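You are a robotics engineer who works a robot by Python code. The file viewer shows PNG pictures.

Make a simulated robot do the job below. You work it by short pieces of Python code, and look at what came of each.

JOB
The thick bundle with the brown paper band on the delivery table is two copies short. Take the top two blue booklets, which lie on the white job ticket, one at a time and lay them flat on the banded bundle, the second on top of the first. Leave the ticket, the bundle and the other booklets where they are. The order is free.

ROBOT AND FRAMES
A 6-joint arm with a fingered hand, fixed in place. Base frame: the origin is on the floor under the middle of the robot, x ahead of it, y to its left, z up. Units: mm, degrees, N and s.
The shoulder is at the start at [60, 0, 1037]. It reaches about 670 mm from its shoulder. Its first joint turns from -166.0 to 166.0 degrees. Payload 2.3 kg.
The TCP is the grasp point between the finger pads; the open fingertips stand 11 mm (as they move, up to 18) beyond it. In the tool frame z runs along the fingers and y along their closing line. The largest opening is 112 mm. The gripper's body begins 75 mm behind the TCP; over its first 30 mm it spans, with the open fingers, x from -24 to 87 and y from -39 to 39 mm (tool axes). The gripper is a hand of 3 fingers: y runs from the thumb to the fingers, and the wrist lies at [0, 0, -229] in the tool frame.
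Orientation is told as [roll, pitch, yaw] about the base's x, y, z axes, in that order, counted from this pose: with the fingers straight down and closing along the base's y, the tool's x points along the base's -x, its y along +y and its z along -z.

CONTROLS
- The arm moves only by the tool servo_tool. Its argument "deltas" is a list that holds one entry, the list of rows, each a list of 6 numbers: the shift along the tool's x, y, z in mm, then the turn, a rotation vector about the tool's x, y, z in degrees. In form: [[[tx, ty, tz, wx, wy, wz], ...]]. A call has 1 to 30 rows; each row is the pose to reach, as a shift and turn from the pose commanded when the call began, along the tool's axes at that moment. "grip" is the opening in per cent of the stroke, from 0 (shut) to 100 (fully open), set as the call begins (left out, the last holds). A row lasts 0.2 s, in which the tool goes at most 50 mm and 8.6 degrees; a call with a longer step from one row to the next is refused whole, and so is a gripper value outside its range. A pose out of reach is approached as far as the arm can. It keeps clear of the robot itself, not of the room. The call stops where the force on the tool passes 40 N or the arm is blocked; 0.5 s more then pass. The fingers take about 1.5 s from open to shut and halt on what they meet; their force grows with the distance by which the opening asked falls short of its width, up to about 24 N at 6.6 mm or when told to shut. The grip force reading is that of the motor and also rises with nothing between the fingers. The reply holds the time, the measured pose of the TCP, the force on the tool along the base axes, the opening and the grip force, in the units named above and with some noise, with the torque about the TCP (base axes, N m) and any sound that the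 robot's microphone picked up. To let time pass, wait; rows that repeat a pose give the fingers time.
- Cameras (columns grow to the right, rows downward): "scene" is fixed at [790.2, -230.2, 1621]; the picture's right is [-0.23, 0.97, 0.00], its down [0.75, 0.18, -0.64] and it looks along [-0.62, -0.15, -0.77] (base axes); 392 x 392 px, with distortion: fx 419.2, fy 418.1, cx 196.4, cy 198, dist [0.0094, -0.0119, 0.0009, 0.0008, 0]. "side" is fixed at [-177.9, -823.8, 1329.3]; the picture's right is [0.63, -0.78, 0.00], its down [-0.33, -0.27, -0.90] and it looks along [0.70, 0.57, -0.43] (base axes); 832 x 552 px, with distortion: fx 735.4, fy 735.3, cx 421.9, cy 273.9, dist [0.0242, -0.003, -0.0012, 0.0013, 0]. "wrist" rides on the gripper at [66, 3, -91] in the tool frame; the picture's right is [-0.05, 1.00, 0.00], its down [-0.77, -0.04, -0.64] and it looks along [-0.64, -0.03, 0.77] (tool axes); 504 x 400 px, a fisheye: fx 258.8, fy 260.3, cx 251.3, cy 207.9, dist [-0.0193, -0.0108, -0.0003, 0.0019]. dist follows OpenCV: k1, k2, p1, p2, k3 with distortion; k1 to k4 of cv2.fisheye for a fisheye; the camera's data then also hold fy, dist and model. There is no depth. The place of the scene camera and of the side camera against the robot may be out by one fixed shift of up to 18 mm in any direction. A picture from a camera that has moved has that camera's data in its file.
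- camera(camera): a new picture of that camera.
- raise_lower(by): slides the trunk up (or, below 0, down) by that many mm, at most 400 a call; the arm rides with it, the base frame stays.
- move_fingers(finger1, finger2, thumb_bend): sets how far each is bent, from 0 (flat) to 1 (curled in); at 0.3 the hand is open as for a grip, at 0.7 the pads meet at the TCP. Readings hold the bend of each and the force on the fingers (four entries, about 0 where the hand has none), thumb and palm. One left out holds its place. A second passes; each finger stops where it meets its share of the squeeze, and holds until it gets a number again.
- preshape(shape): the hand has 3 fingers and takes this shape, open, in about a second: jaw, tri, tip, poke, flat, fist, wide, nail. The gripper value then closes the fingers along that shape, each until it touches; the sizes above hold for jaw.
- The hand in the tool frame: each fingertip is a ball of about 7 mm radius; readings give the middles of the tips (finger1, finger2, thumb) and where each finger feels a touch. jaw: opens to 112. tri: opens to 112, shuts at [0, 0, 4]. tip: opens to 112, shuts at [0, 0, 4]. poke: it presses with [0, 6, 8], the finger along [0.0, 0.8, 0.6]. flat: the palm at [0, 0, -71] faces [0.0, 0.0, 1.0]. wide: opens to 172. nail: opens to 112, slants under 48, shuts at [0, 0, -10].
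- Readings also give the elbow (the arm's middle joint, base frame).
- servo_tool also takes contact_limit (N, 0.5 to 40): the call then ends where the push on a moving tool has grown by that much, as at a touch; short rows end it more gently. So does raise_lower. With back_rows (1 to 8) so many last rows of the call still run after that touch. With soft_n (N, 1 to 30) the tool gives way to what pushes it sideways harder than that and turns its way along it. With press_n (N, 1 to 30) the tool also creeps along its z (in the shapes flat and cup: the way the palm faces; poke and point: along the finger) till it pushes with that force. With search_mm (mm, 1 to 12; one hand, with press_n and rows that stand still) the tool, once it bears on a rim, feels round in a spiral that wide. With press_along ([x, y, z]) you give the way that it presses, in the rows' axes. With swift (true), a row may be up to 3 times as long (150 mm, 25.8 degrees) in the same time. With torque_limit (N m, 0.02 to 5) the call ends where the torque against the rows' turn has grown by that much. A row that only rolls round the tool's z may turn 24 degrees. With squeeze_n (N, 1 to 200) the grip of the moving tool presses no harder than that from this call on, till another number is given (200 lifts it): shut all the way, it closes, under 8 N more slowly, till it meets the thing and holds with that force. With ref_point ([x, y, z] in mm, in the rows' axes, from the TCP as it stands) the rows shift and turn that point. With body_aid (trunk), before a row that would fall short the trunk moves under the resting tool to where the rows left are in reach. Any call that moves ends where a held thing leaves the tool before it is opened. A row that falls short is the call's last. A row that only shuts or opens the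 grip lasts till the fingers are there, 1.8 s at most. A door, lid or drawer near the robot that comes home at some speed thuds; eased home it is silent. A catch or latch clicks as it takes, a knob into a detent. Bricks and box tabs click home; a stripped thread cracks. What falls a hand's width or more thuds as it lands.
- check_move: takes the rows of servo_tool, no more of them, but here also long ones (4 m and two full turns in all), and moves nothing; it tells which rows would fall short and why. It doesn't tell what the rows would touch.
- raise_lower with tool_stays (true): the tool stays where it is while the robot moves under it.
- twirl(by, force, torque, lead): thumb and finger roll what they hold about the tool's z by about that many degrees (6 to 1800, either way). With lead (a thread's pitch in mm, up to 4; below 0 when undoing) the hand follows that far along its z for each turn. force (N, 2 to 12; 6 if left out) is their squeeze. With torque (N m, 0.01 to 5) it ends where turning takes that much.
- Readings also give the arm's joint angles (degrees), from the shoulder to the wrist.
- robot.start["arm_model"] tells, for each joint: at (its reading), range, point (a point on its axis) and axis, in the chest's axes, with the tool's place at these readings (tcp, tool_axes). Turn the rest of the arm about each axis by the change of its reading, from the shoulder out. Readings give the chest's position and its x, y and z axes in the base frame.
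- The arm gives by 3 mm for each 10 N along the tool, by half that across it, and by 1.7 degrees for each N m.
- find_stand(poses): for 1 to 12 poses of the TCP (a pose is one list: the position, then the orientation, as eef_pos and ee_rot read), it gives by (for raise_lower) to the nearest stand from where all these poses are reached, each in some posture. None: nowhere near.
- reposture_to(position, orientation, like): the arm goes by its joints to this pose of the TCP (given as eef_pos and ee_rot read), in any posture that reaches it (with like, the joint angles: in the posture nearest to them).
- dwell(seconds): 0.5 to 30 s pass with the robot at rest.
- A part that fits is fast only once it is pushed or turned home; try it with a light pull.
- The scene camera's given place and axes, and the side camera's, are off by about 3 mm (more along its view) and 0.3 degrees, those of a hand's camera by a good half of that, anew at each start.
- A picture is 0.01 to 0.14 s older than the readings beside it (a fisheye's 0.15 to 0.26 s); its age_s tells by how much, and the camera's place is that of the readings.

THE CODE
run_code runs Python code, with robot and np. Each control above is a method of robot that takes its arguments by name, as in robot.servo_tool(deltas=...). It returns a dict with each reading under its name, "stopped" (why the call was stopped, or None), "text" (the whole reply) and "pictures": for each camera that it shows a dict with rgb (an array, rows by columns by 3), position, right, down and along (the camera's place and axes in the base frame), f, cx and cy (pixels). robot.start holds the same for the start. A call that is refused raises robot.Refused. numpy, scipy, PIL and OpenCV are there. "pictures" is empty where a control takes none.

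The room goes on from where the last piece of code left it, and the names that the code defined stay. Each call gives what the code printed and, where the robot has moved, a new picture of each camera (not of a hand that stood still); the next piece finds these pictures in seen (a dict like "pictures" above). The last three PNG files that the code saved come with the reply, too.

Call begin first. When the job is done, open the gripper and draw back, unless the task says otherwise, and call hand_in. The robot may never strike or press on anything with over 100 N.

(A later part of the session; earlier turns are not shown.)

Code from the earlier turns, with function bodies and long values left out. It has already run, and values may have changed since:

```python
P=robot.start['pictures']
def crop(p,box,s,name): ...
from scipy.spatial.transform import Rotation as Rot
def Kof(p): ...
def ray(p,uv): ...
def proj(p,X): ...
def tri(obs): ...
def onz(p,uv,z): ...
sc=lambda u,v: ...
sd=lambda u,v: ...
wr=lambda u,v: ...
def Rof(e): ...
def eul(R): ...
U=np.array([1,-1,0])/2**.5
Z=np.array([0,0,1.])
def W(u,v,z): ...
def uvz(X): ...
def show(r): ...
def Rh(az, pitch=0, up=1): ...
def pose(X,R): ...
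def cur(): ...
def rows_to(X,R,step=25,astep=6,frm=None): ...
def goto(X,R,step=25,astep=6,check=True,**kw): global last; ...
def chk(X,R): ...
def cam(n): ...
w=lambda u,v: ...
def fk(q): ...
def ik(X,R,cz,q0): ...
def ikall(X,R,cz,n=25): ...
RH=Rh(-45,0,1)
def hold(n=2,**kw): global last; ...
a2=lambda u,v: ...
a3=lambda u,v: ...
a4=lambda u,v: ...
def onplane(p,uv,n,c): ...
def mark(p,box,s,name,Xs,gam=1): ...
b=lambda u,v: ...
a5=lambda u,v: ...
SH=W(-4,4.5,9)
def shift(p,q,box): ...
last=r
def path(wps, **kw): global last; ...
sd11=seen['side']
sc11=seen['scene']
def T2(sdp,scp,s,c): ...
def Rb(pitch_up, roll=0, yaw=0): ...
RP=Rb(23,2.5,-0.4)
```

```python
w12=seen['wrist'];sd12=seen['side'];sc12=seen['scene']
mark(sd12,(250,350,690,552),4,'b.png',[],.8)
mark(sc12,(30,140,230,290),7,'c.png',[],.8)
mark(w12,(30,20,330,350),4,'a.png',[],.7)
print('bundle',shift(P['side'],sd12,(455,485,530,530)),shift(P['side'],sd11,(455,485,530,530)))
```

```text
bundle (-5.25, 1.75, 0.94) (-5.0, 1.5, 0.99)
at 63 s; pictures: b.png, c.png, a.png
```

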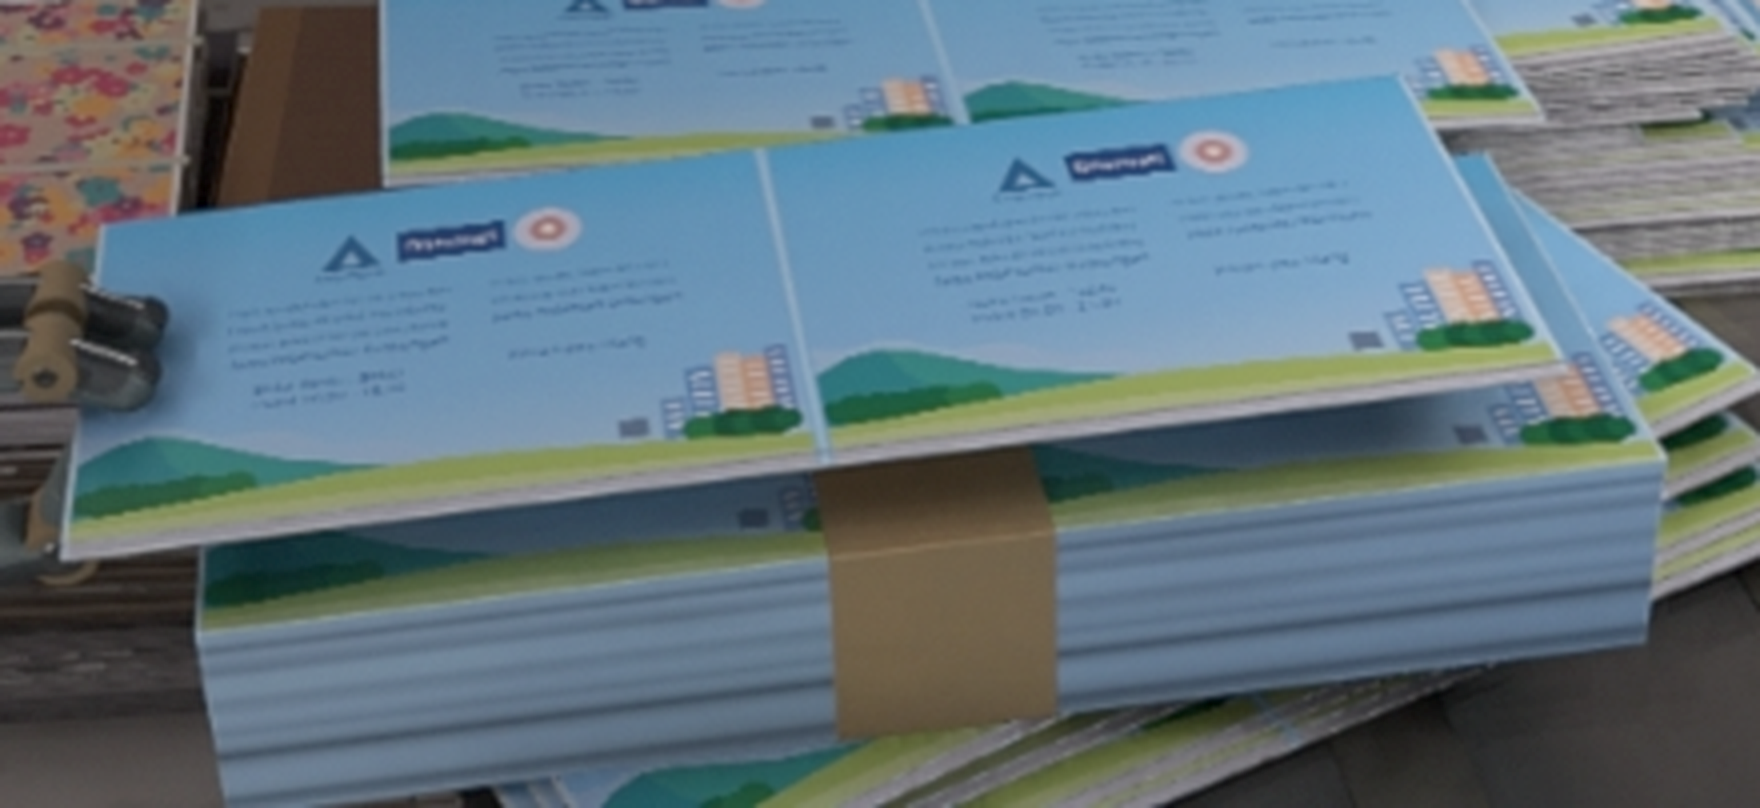

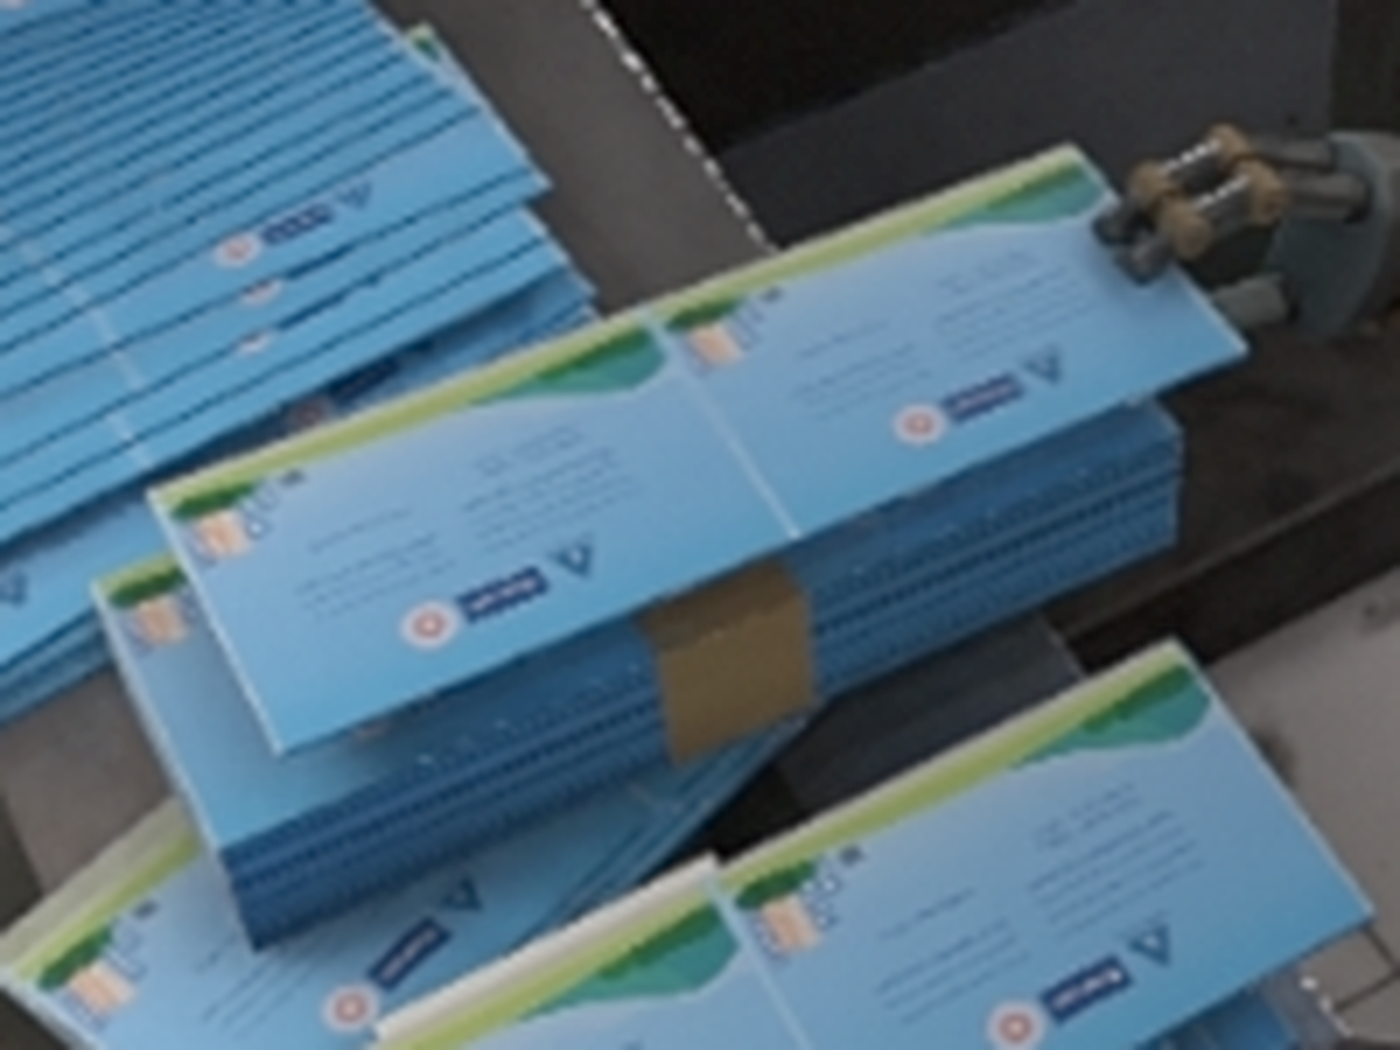

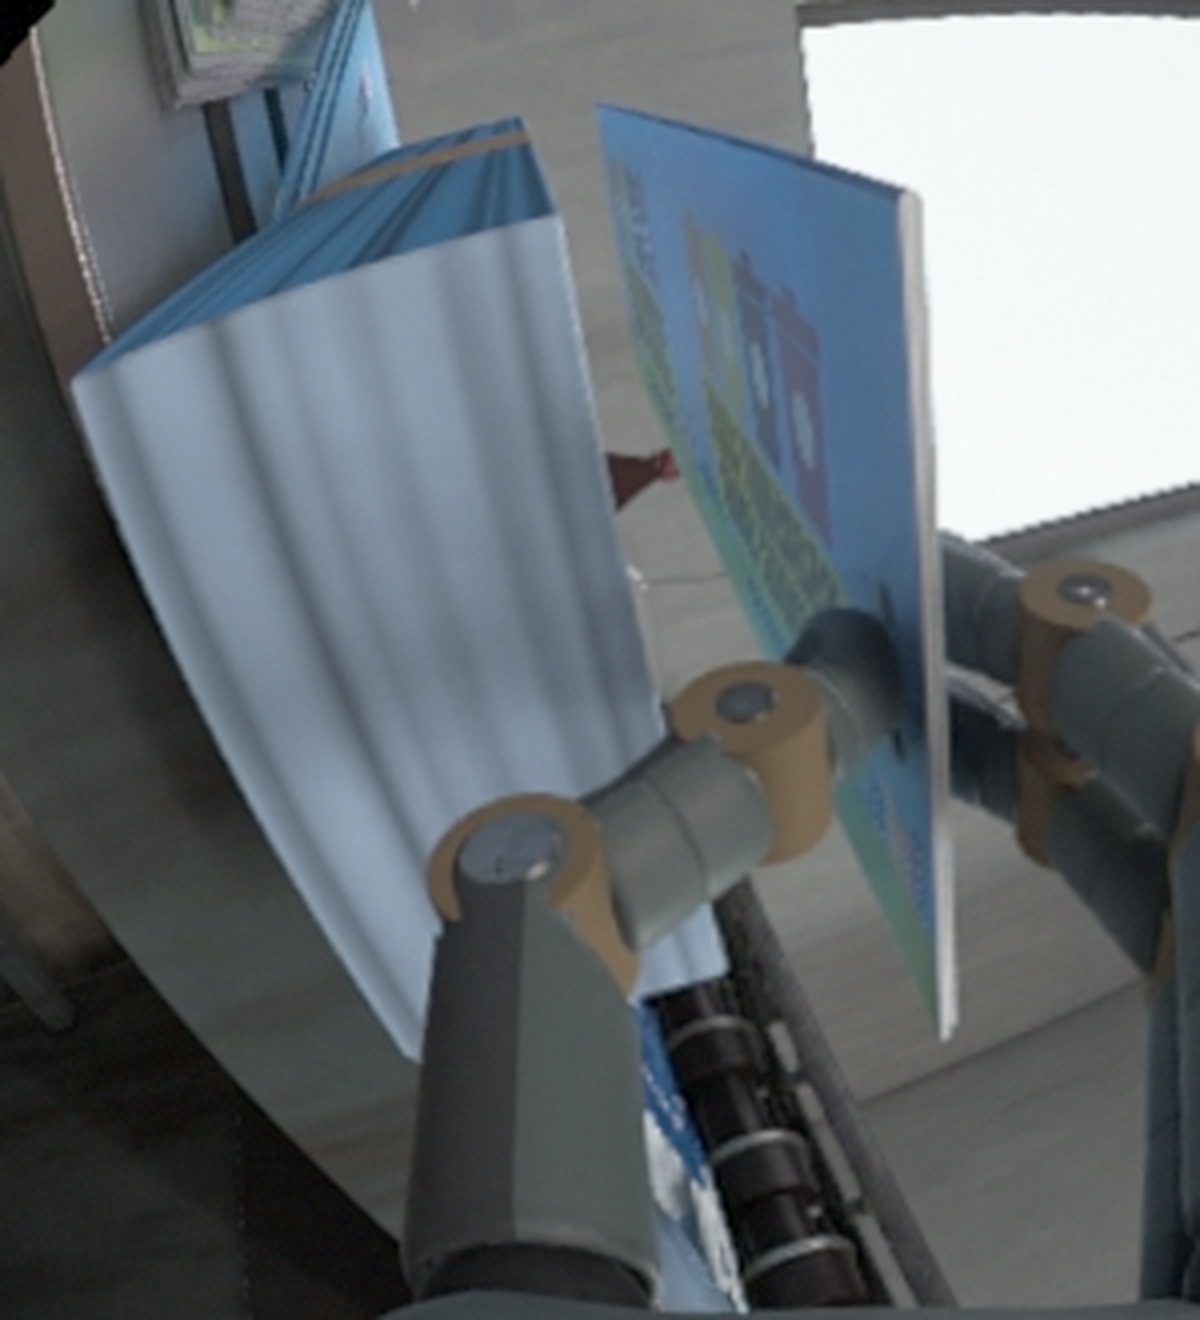

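```python
def T3(sdp,scp,s,c): 
    X,e=tri([(sdp,(250+s[0]/4-.5,350+s[1]/4-.5)),(scp,(30+c[0]/7-.5,140+c[1]/7-.5))]);return uvz(X+SH),round(e[0],1)
for k,(s,c) in {'A':((62,548),(1072,143)),'B':((101,226),(1250,348)),'C':((1570,364),(147,492)),'D':((1399,73),(281,752)),
 'bC':((1665,458),(92,583)),'bD':((1487,152),(220,850))}.items():
    print(k,*T3(sd12,sc12,s,c))
aw=lambda u,v:(w12,(30+u/4-.5,20+v/4-.5))
print('bB',uvz(tri([aw(559,215),(sd11,(280+97/4-.5,290+536/4-.5))])[0]), uvz(onplane(*aw(559,215),U,399.3)),'bA',uvz(onplane(*aw(727,972),U,399.3)))
print('B',uvz(onplane(*aw(899,192),U,373.5)),'A',uvz(onplane(*aw(940,1040),U,373.5)))
```

```text
A [ 373.9 -217.2  917.8] 0.1
B [ 373.6 -106.3  919.7] 0.2
C [ 693.4 -217.7  939.3] 0.1
D [ 692.6 -107.1  942. ] 0.1
bC [ 718.4 -217.4  911.6] 0.1
bD [ 718.5 -104.9  915.4] 0.4
bB [ 404.  -109.2  891.6] [ 399.3 -106.2  894.3] bA [ 399.3 -215.2  891.1]
B [ 373.5 -106.   917.7] A [ 373.5 -214.5  914.7]
at 63 s; pictures: none, as the robot has not moved
```

```python
r=path([(W(382,-159.2,893),Rb(21,2.5,-0.3),5),(W(382,-159.2,892.5),Rb(5,2.5,-0.3),4),(W(382,-159.2,892.5),Rb(5,2.5,-0.3),2)])
```

```text
t 65.0 uvz [ 380.9 -160.3  892. ] rot [94.6, 2.7, -135.2] F [0.1, 0.4, 3.1] T [-0.03, -0.06, -0.03] gap 0.2 gf 24.4 stop None
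  tips [[10.1, 4.9, 3.6], [-9.9, 4.7, 2.9], [-0.1, -5.4, 2.1]] touch [[9.8, 1.6, 3.6], [-9.3, 0.8, 3.6], [0.2, -1.3, 3.1]] ff [10.9, 11.5, 0.1, 0.1, 20.1, 0.0] mean [0.04, -0.03, 2.08] q [105.8, -0.7, 0.0, 116.3, -49.9, -77.7, 83.9]
at 65 s; pictures: scene, wrist, side
```

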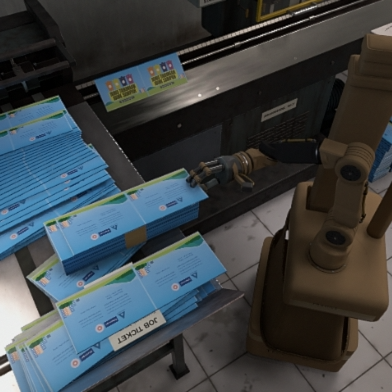

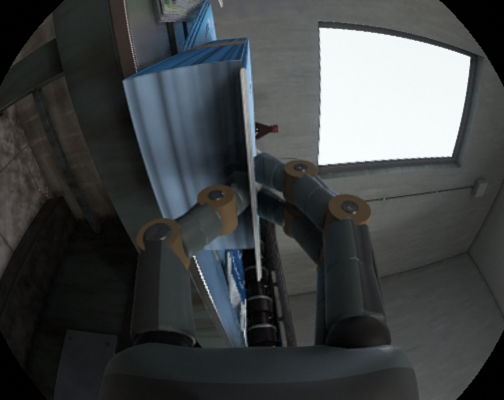

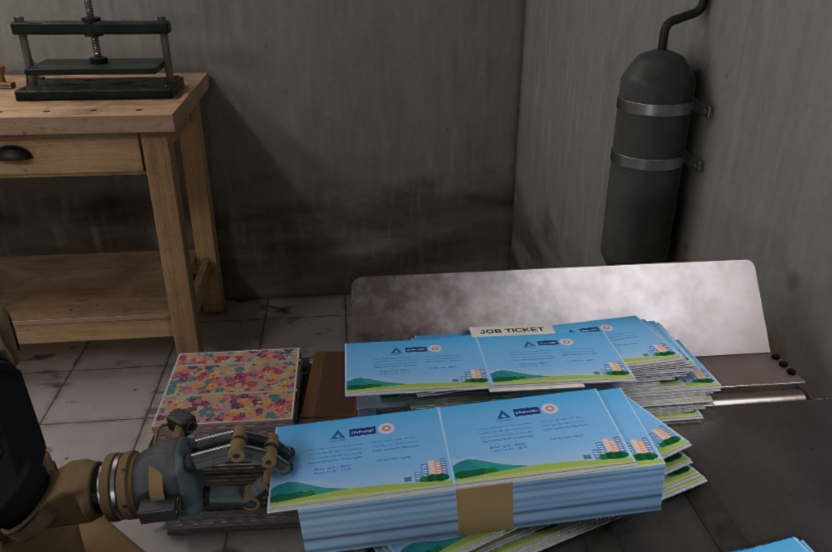

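```python
r=robot.servo_tool(deltas=[[[0,1.0,0,0,0,0]]]);last=r
r=hold(2,grip=20);show(r)
RQ=Rb(-5,1.8,-0.2)
r=path([(W(352,-160.3,892.5),Rb(3,2,-0.2),3),(W(352,-160,876.5),RQ,2),(W(352,-160,876.5),RQ,1)])
```

```text
t 67.0 uvz [ 381.3 -160.4  892.2] rot [94.7, 2.7, -135.2] F [-0.3, 0.1, 0.4] T [0.0, 0.03, 0.02] gap 22.2 gf 0.2 stop None
t 68.4 uvz [ 351.1 -160.8  876.8] rot [85.4, 1.8, -135.0] F [0.1, 0.2, -0.3] T [-0.02, 0.0, 0.03] gap 22.3 gf 0.0 stop None
  tips [[10.6, 17.8, 3.8], [-9.6, 18.9, 3.7], [0.1, -18.3, 2.8]] touch None ff [0.0, 0.0, 0.1, 0.1, 0.0, 0.0] mean None q [113.0, -5.0, 0.0, 115.0, -64.1, -80.1, 94.8]
at 68 s; pictures: scene, wrist, side
```

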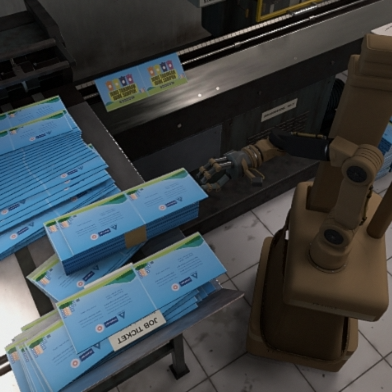

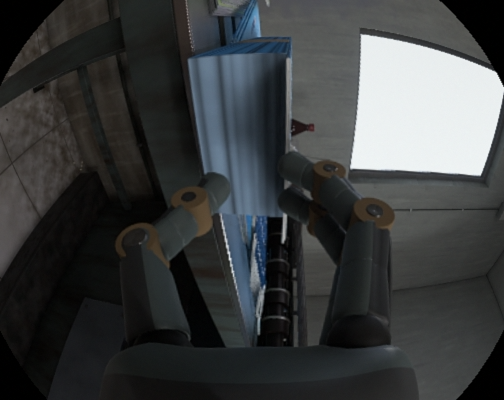

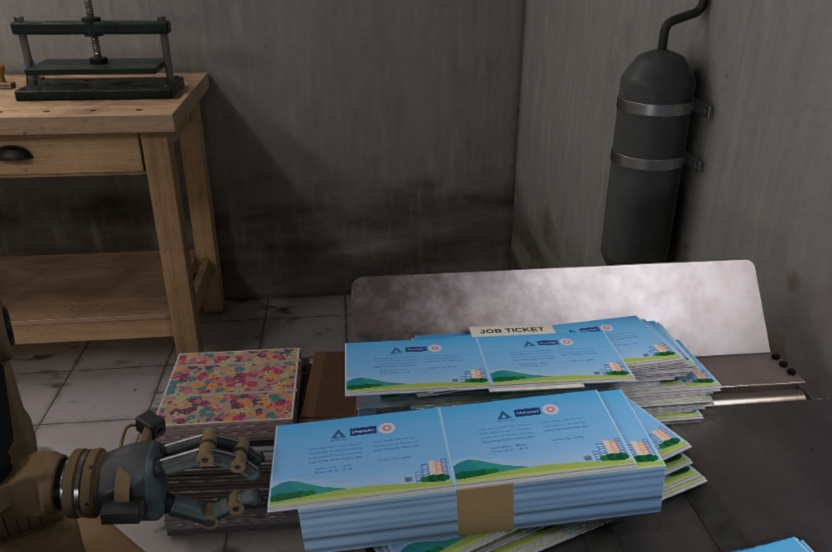

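```python
w13=seen['wrist'];sd13=seen['side'];sc13=seen['scene']
tp=lambda r:[np.array(r['eef_pos'])+Rof(r['ee_rot'])@np.array(t) for t in r['fingertips']]
print([uvz(t) for t in tp(last)])
mark(w13,(180,20,360,270),5,'a.png',tp(last)+[W(372,-106,894),W(372,-216,890.5)],.7)
mark(sd13,(250,350,690,552),4,'b.png',[],.8)
mark(sc13,(30,140,230,290),7,'c.png',[],.8)
print('bundle',shift(P['side'],sd13,(455,490,530,530)))
```

```text
[array([ 356.4, -150.7,  894.6]), array([ 356.4, -171. ,  895. ]), array([ 352.5, -160.1,  858.3])]
bundle (-5.75, 2.25, 0.99)
at 68 s; pictures: a.png, b.png, c.png
```

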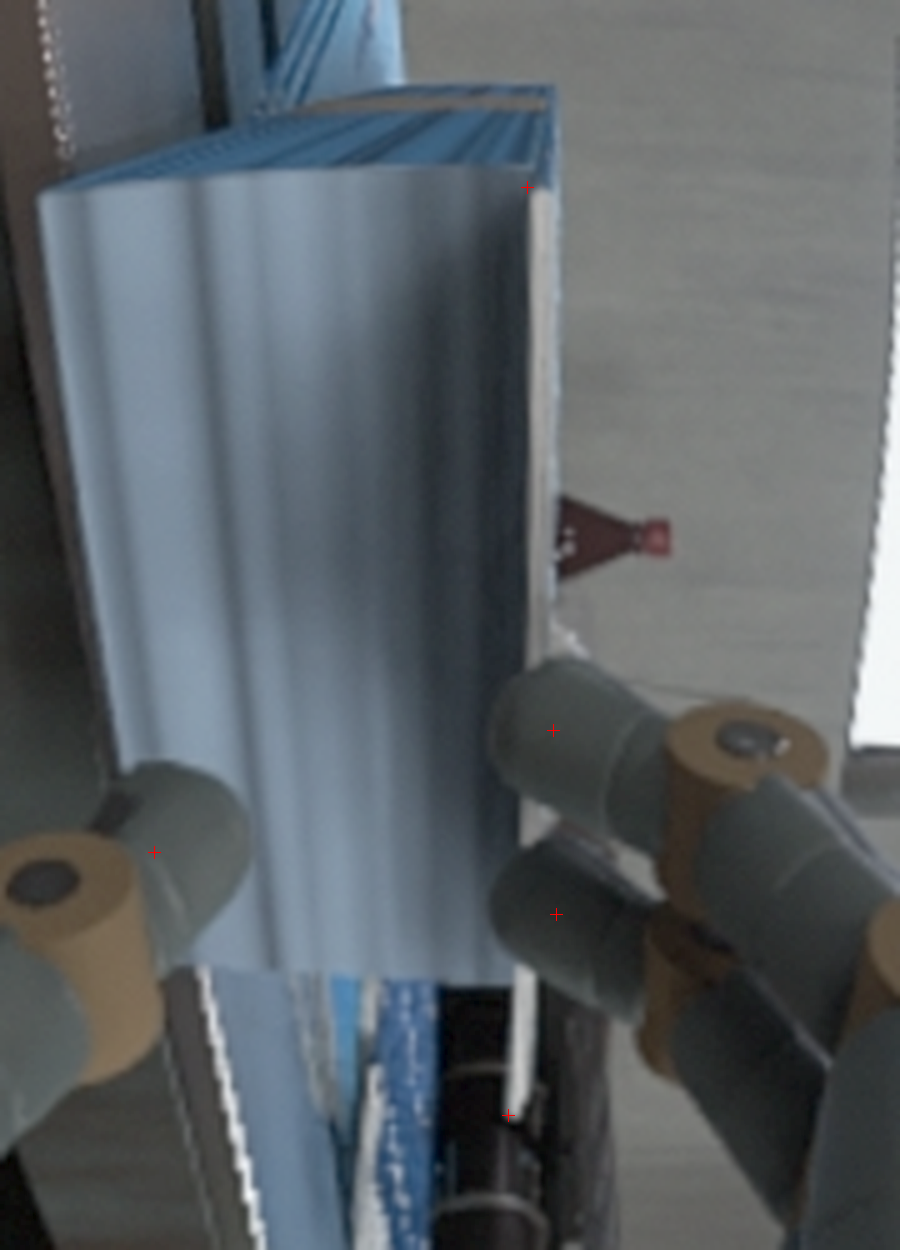

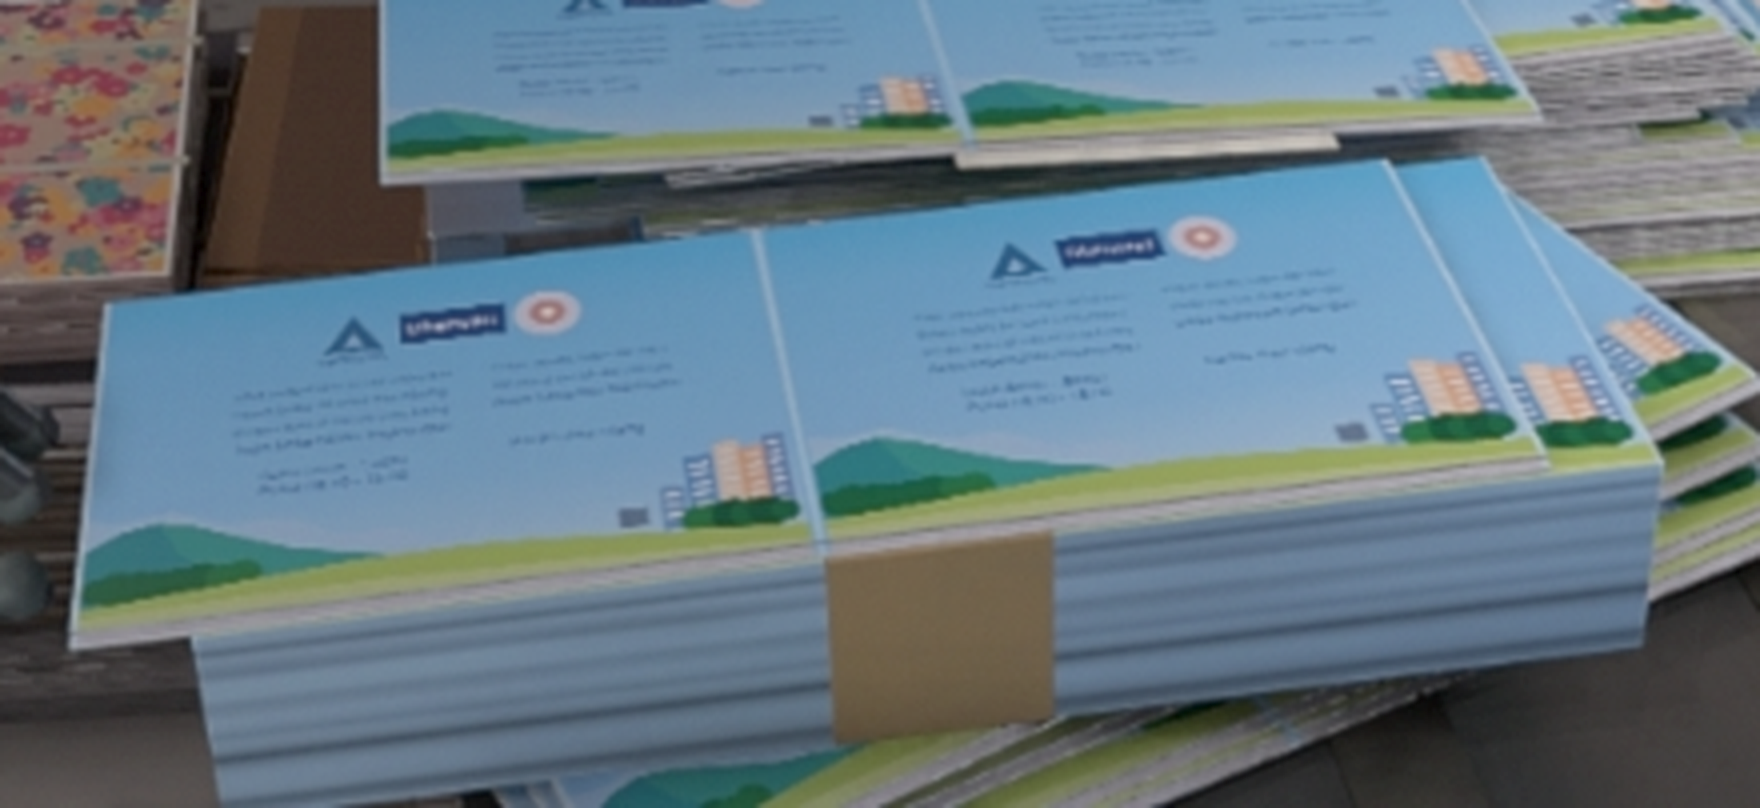

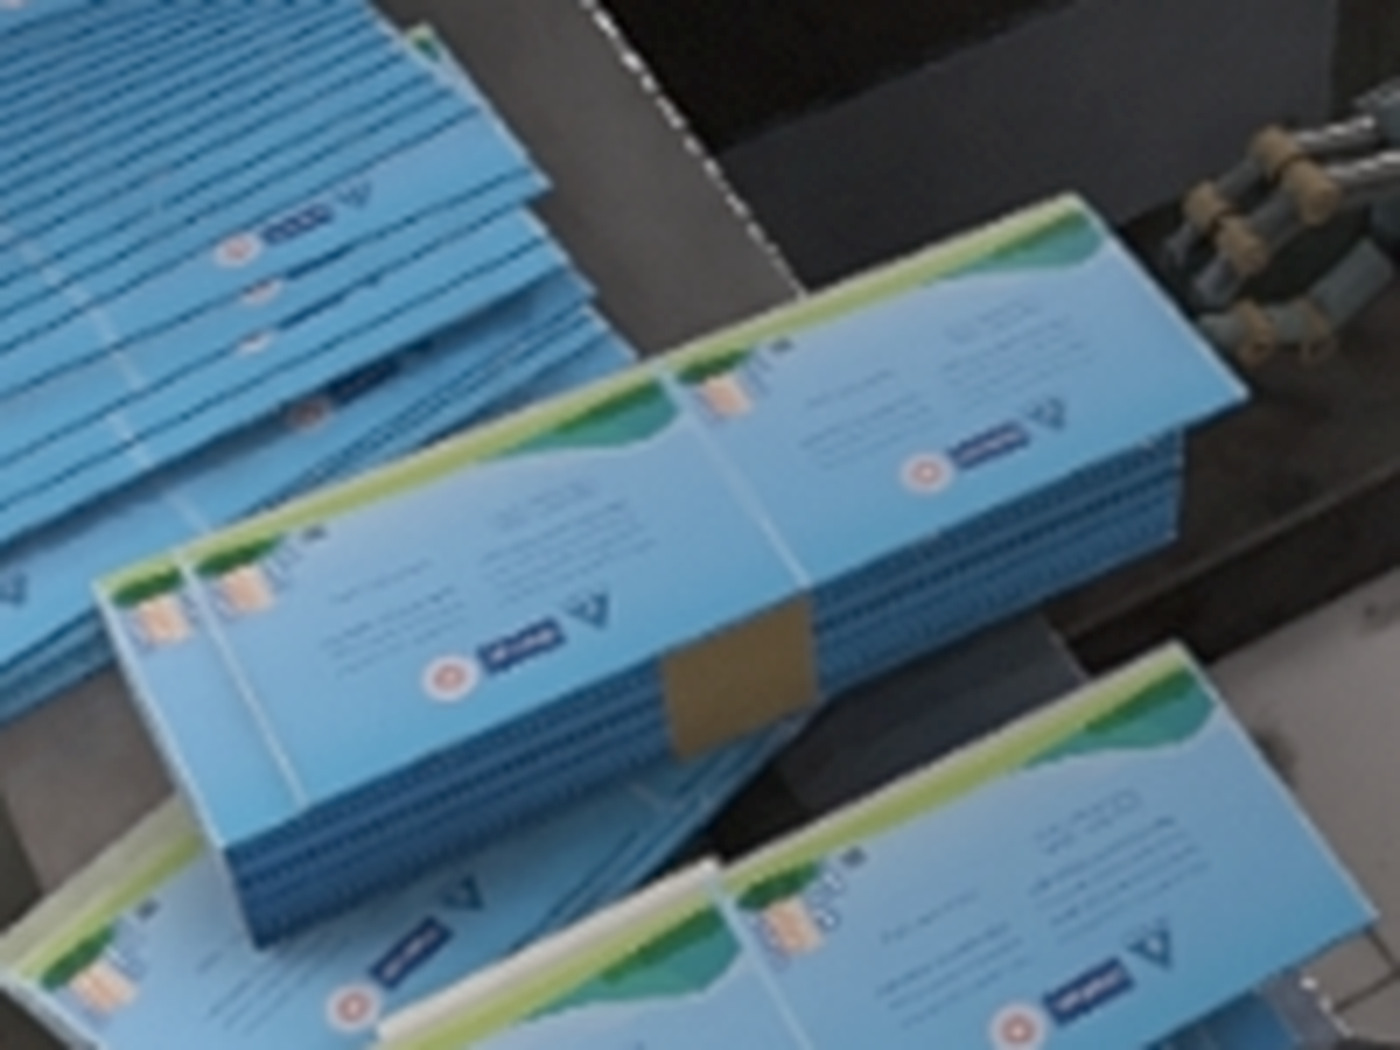

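```python
r=path([(W(359,-160.3,875.5),RQ,2),(W(383.5,-160.3,877),RQ,6)],contact_limit=2.5)
```

```text
t 70.5 uvz [ 384.2 -158.8  878.3] rot [84.7, 1.7, -135.0] F [-1.4, 1.0, 0.6] T [-0.03, -0.04, 0.01] gap 22.4 gf 0.0 stop None
  tips [[10.5, 16.8, 2.8], [-9.6, 18.9, 3.7], [0.1, -18.3, 2.8]] touch [[10.0, 16.9, 11.9], [-8.9, 17.1, 12.7], None] ff [0.9, 0.5, 0.1, 0.0, 0.0, 0.0] mean None q [105.2, -1.9, 0.0, 110.8, -65.7, -70.7, 92.4]
at 70 s; pictures: scene, wrist, side
```

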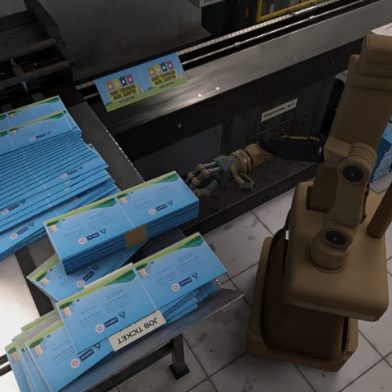

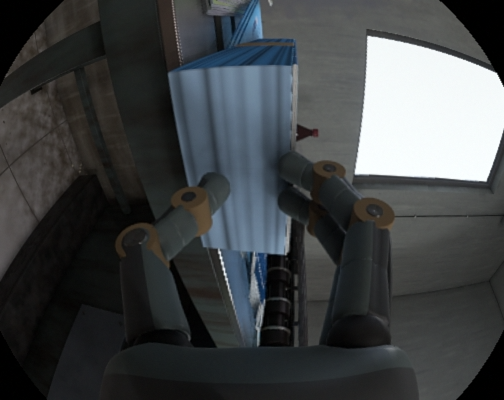

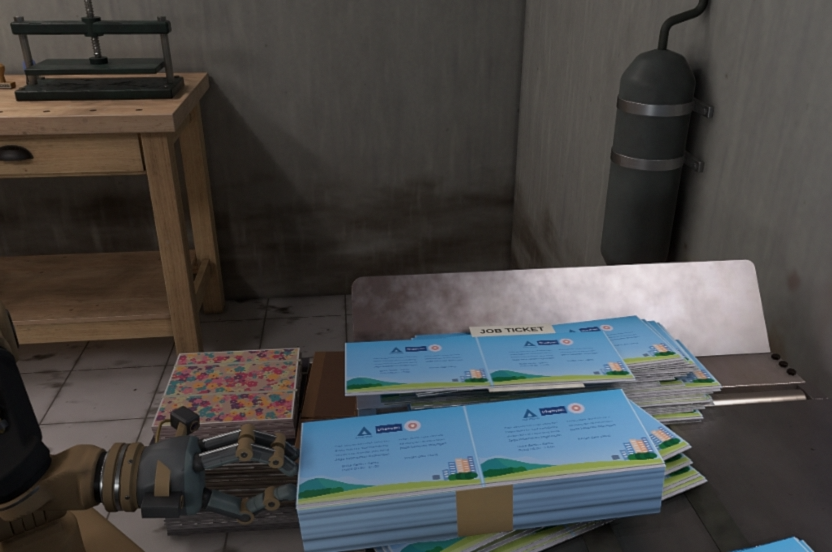

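```python
r=path([(W(370,-159,878),RQ,2),(W(376,-60,881),RH,4),(W(420,10,882),RH,4),(W(420,10,882),RH,1)],grip=20)
```

```text
t 72.9 uvz [419.2   8.8 881.2] rot [90.0, 0.0, -135.5] F [-0.5, 0.5, -0.7] T [0.01, -0.01, -0.01] gap 23.0 gf 0.0 stop None
  tips [[9.5, 17.9, 3.1], [-9.6, 18.9, 3.7], [0.1, -18.3, 2.8]] touch None ff [0.0, 0.0, 0.0, 0.1, 0.1, 0.1] mean None q [56.8, -20.7, 0.0, 133.2, -20.4, -28.8, 32.8]
at 73 s; pictures: scene, wrist, side
```

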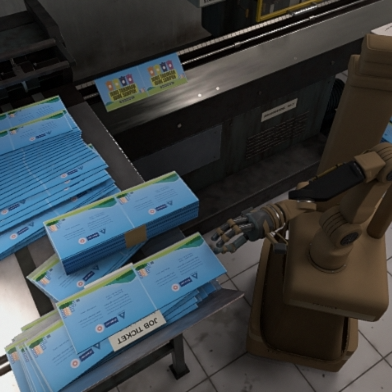

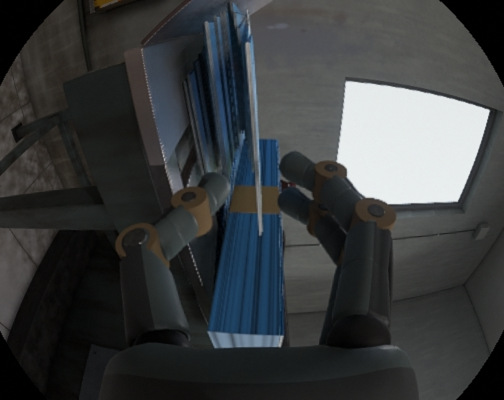

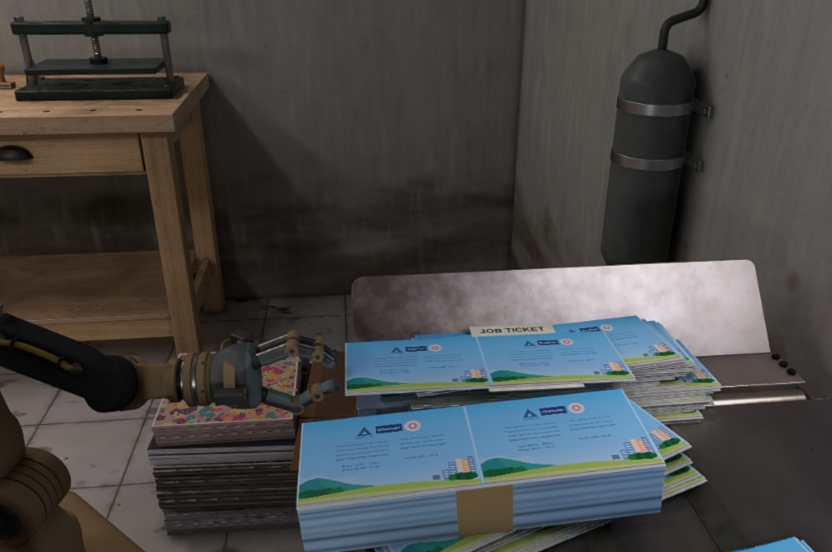

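```python
w14=seen['wrist'];sd14=seen['side'];sc14=seen['scene']
mark(w14,(170,0,350,280),5,'a.png',tp(last)+[W(439,65,882),W(439,-46,884)],.7)
mark(sd14,(280,290,680,552),4,'b.png',[],.8)
mark(sc14,(30,160,270,370),5,'c.png',[],.8)
print('bundle',shift(P['side'],sd14,(455,490,530,530)))
```

```text
bundle (-6.25, 3.0, 0.99)
at 73 s; pictures: a.png, b.png, c.png
```

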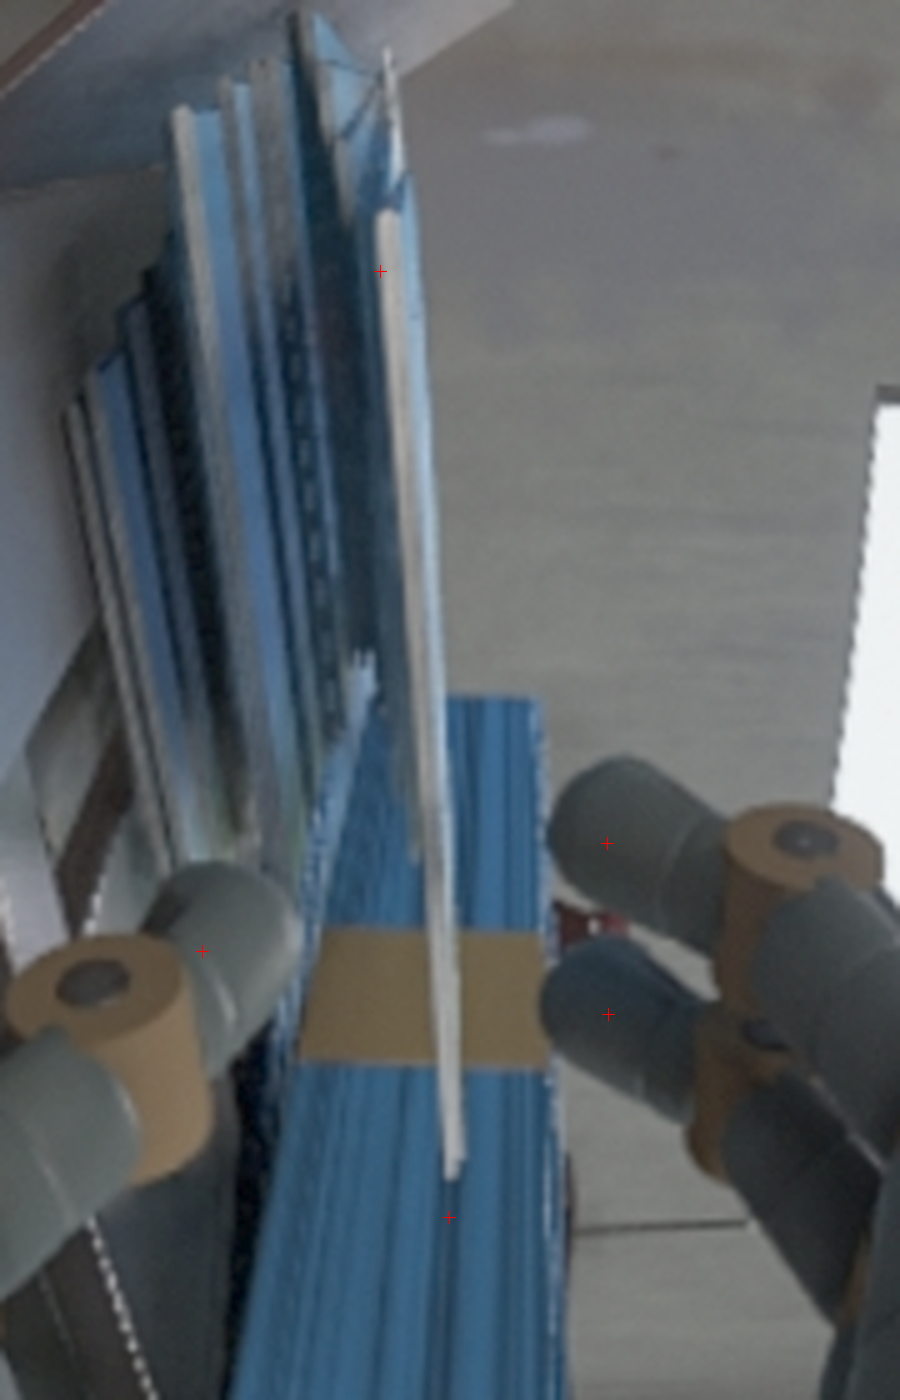

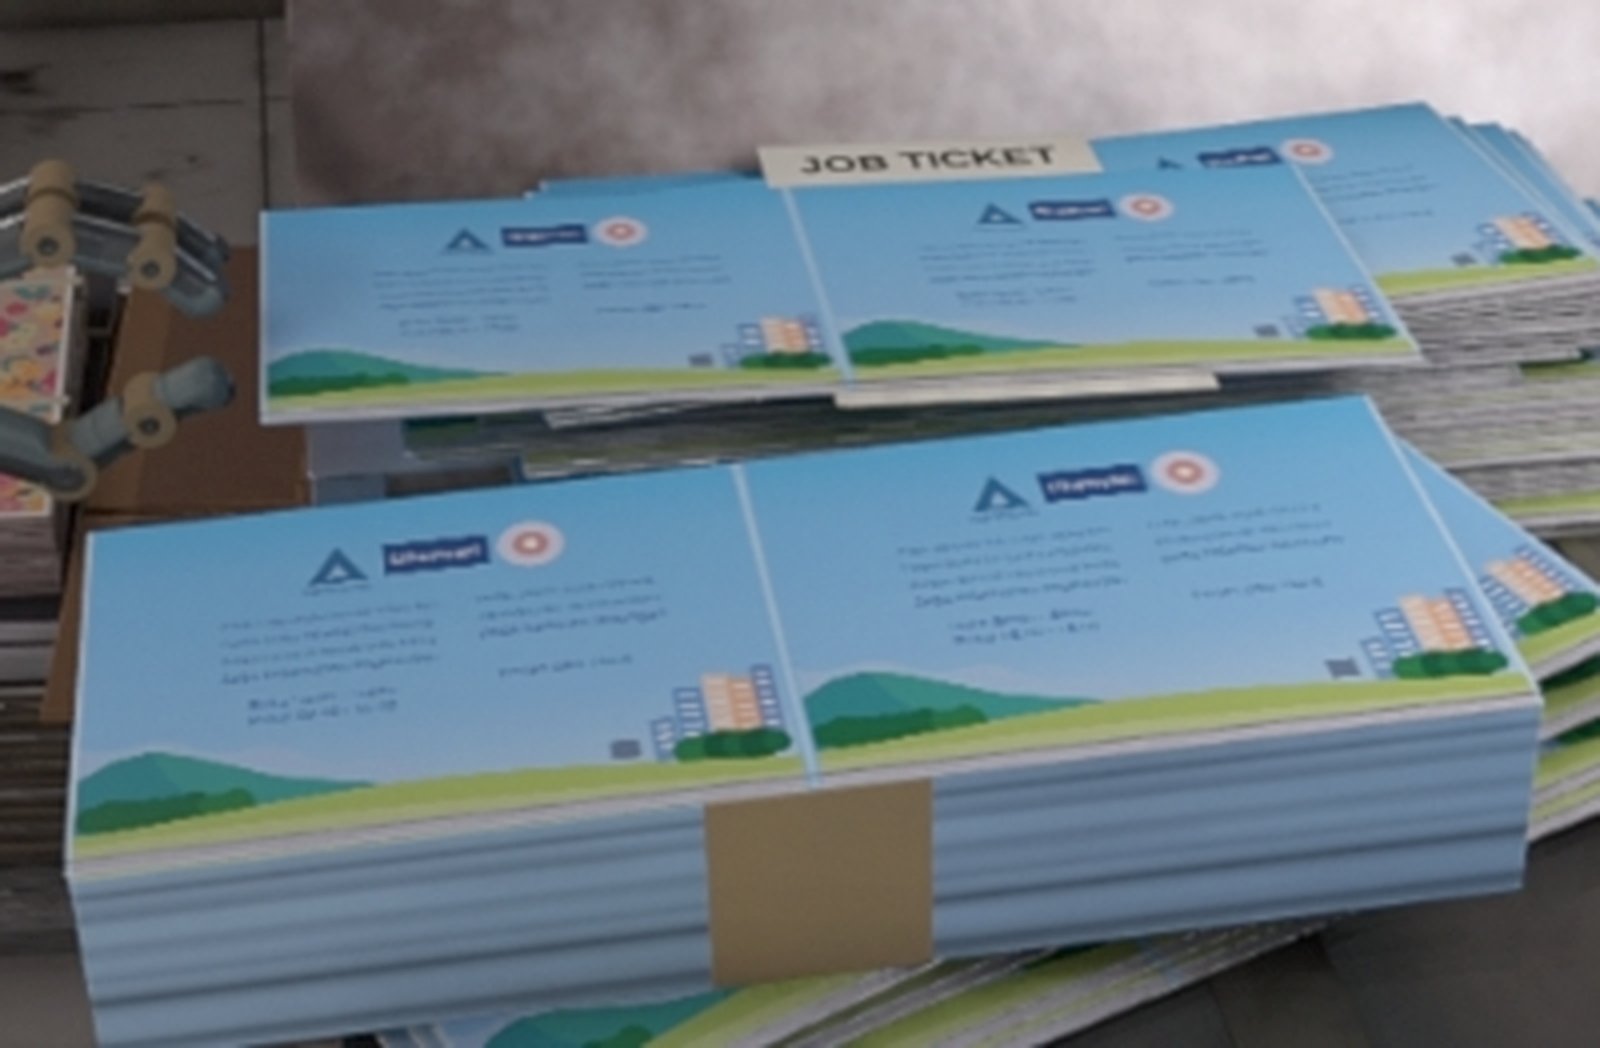

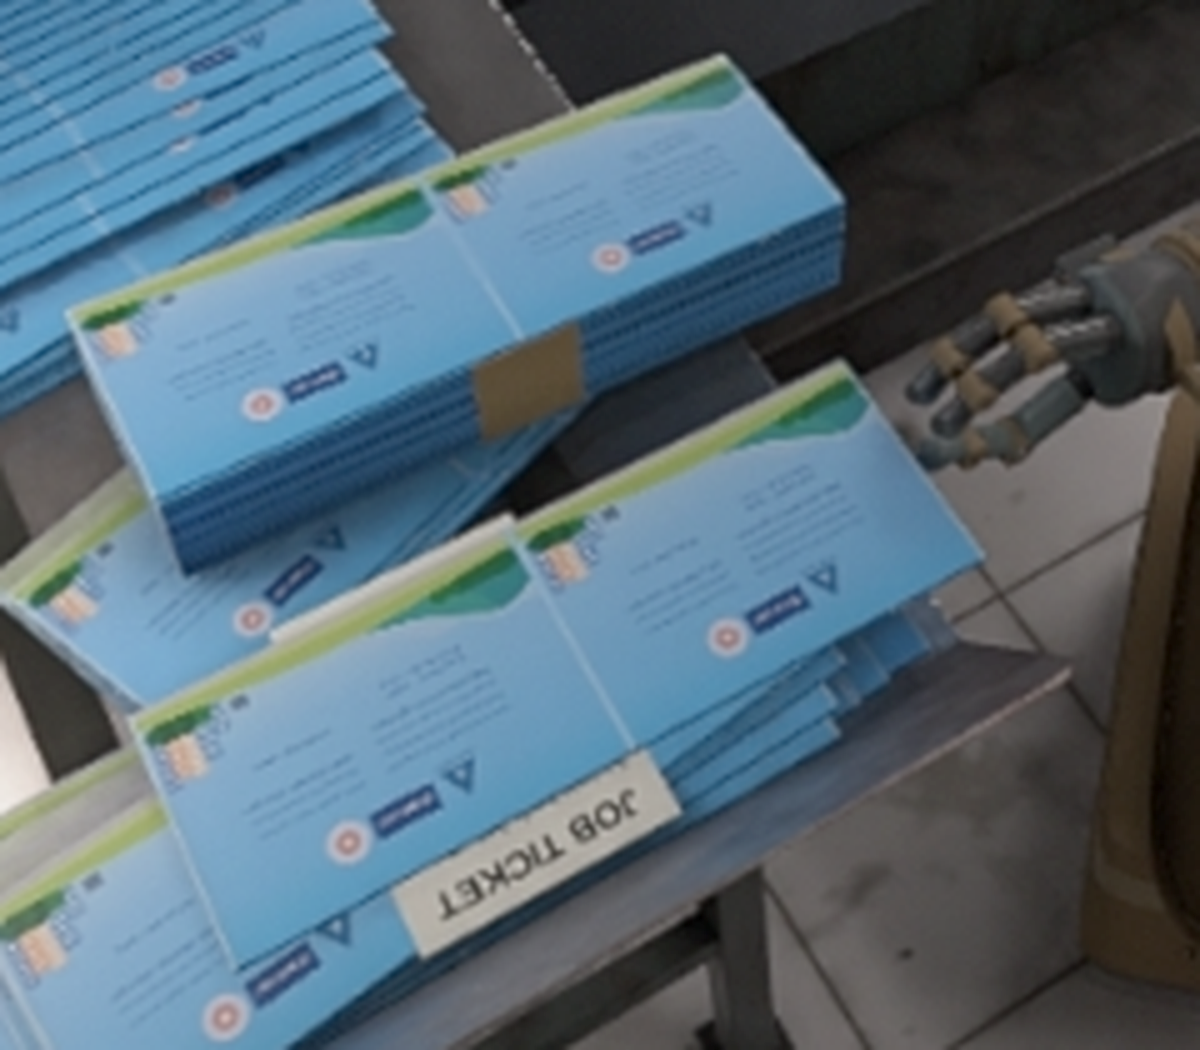

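```python
for k,(s,c) in {'A':((262,414),(842,359)),'B':((262,212),(986,556)),'C':((1422,354),(131,716)),'D':((1292,163),(239,970)),
 'bA':((66,865),(722,54)),'bB':((88,533),(846,203)),'bC':((1538,693),(68,312)),'bD':((1367,394),(159,499))}.items():
    print(k,*T2(sd14,sc14,s,c))
a14=lambda u,v:(w14,(170+u/5-.5,v/5-.5))
print(uvz(onplane(*a14(388,211),U,440)),uvz(onplane(*a14(455,1172),U,440)))
```

```text
A [440.4 -41.3 885.1] 0.1
B [441.3  70.  882.1] 0.2
C [759.5 -44.  884. ] 0.6
D [760.4  67.7 881.2] 0.6
bA [ 398.1 -217.8  895.1] 0.6
bB [ 397.9 -105.9  897.5] 0.2
bC [ 716.7 -217.6  913.3] 0.0
bD [ 716.9 -107.4  916.6] 0.8
[440.   70.2 883. ] [440.  -38.8 885. ]
at 73 s; pictures: none, as the robot has not moved
```

```python
RH2=Rb(0,-1,-0.4)
r=path([(W(428,15,884.3),RH2,2),(W(450,15,884.3),RH2,4)],contact_limit=3)
if r['stopped'] is None:
    r=hold(1,grip=5)
    r=hold(2,grip=0);show(r);print(r['fingertips'],r.get('touch'),r['finger forces'],r.get('mean force'))
```

```text
t 74.6 uvz [452.1  16.1 883.6] rot [89.9, -0.9, -135.1] F [0.2, 0.3, -0.7] T [0.0, 0.04, 0.0] gap 23.0 gf 0.1 stop None
  tips [[9.5, 17.9, 3.1], [-9.6, 18.9, 3.7], [0.1, -18.3, 2.8]] touch None ff [0.1, 0.1, 0.0, 0.1, 0.1, 0.0] mean None q [53.3, -12.9, 0.0, 126.1, -13.2, -28.4, 24.9]
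t 77.1 uvz [450.4  15.6 882.7] rot [89.9, -0.9, -135.1] F [0.4, -0.1, 0.4] T [-0.03, -0.04, 0.02] gap 0.0 gf 23.7 stop None
[[10.4, 4.2, 3.6], [-10.0, 4.0, 4.1], [0.5, -6.6, 3.1]] [[9.7, -0.1, 4.3], [-10.0, 1.0, 3.9], [0.1, -2.2, 3.0]] [10.5, 10.8, 0.0, 0.0, 21.4, 0.1] [0.17, 0.26, -0.16]
at 77 s; pictures: scene, wrist, side
```

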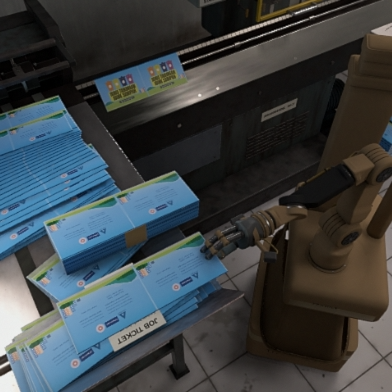

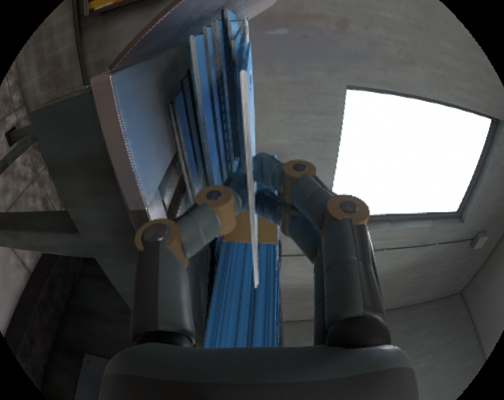

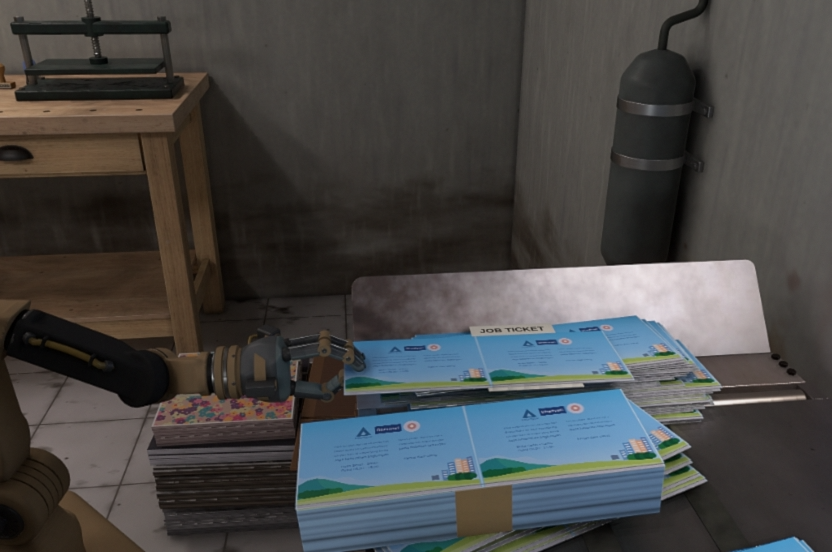

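```python
r=path([(W(450,15.5,897),Rb(8,0,-0.2),3),(W(449,15.5,906),Rb(23,0,0),5),(W(449,15.5,906),Rb(23,0,0),1)])
```

```text
t 79.1 uvz [451.1  14.9 906.9] rot [113.2, -0.2, -135.1] F [-0.2, -0.5, -0.7] T [0.02, 0.03, 0.03] gap 0.1 gf 23.7 stop None
  tips [[10.3, 6.9, 5.0], [-10.2, 6.1, 4.6], [0.0, -4.0, 0.9]] touch [[10.0, 1.8, 2.8], [-10.0, 1.5, 2.7], [0.0, 0.1, 2.1]] ff [12.6, 12.7, 0.0, 0.0, 25.8, 0.0] mean None q [52.6, -1.2, 0.0, 134.1, 14.6, -78.4, 28.0]
at 79 s; pictures: scene, wrist, side
```

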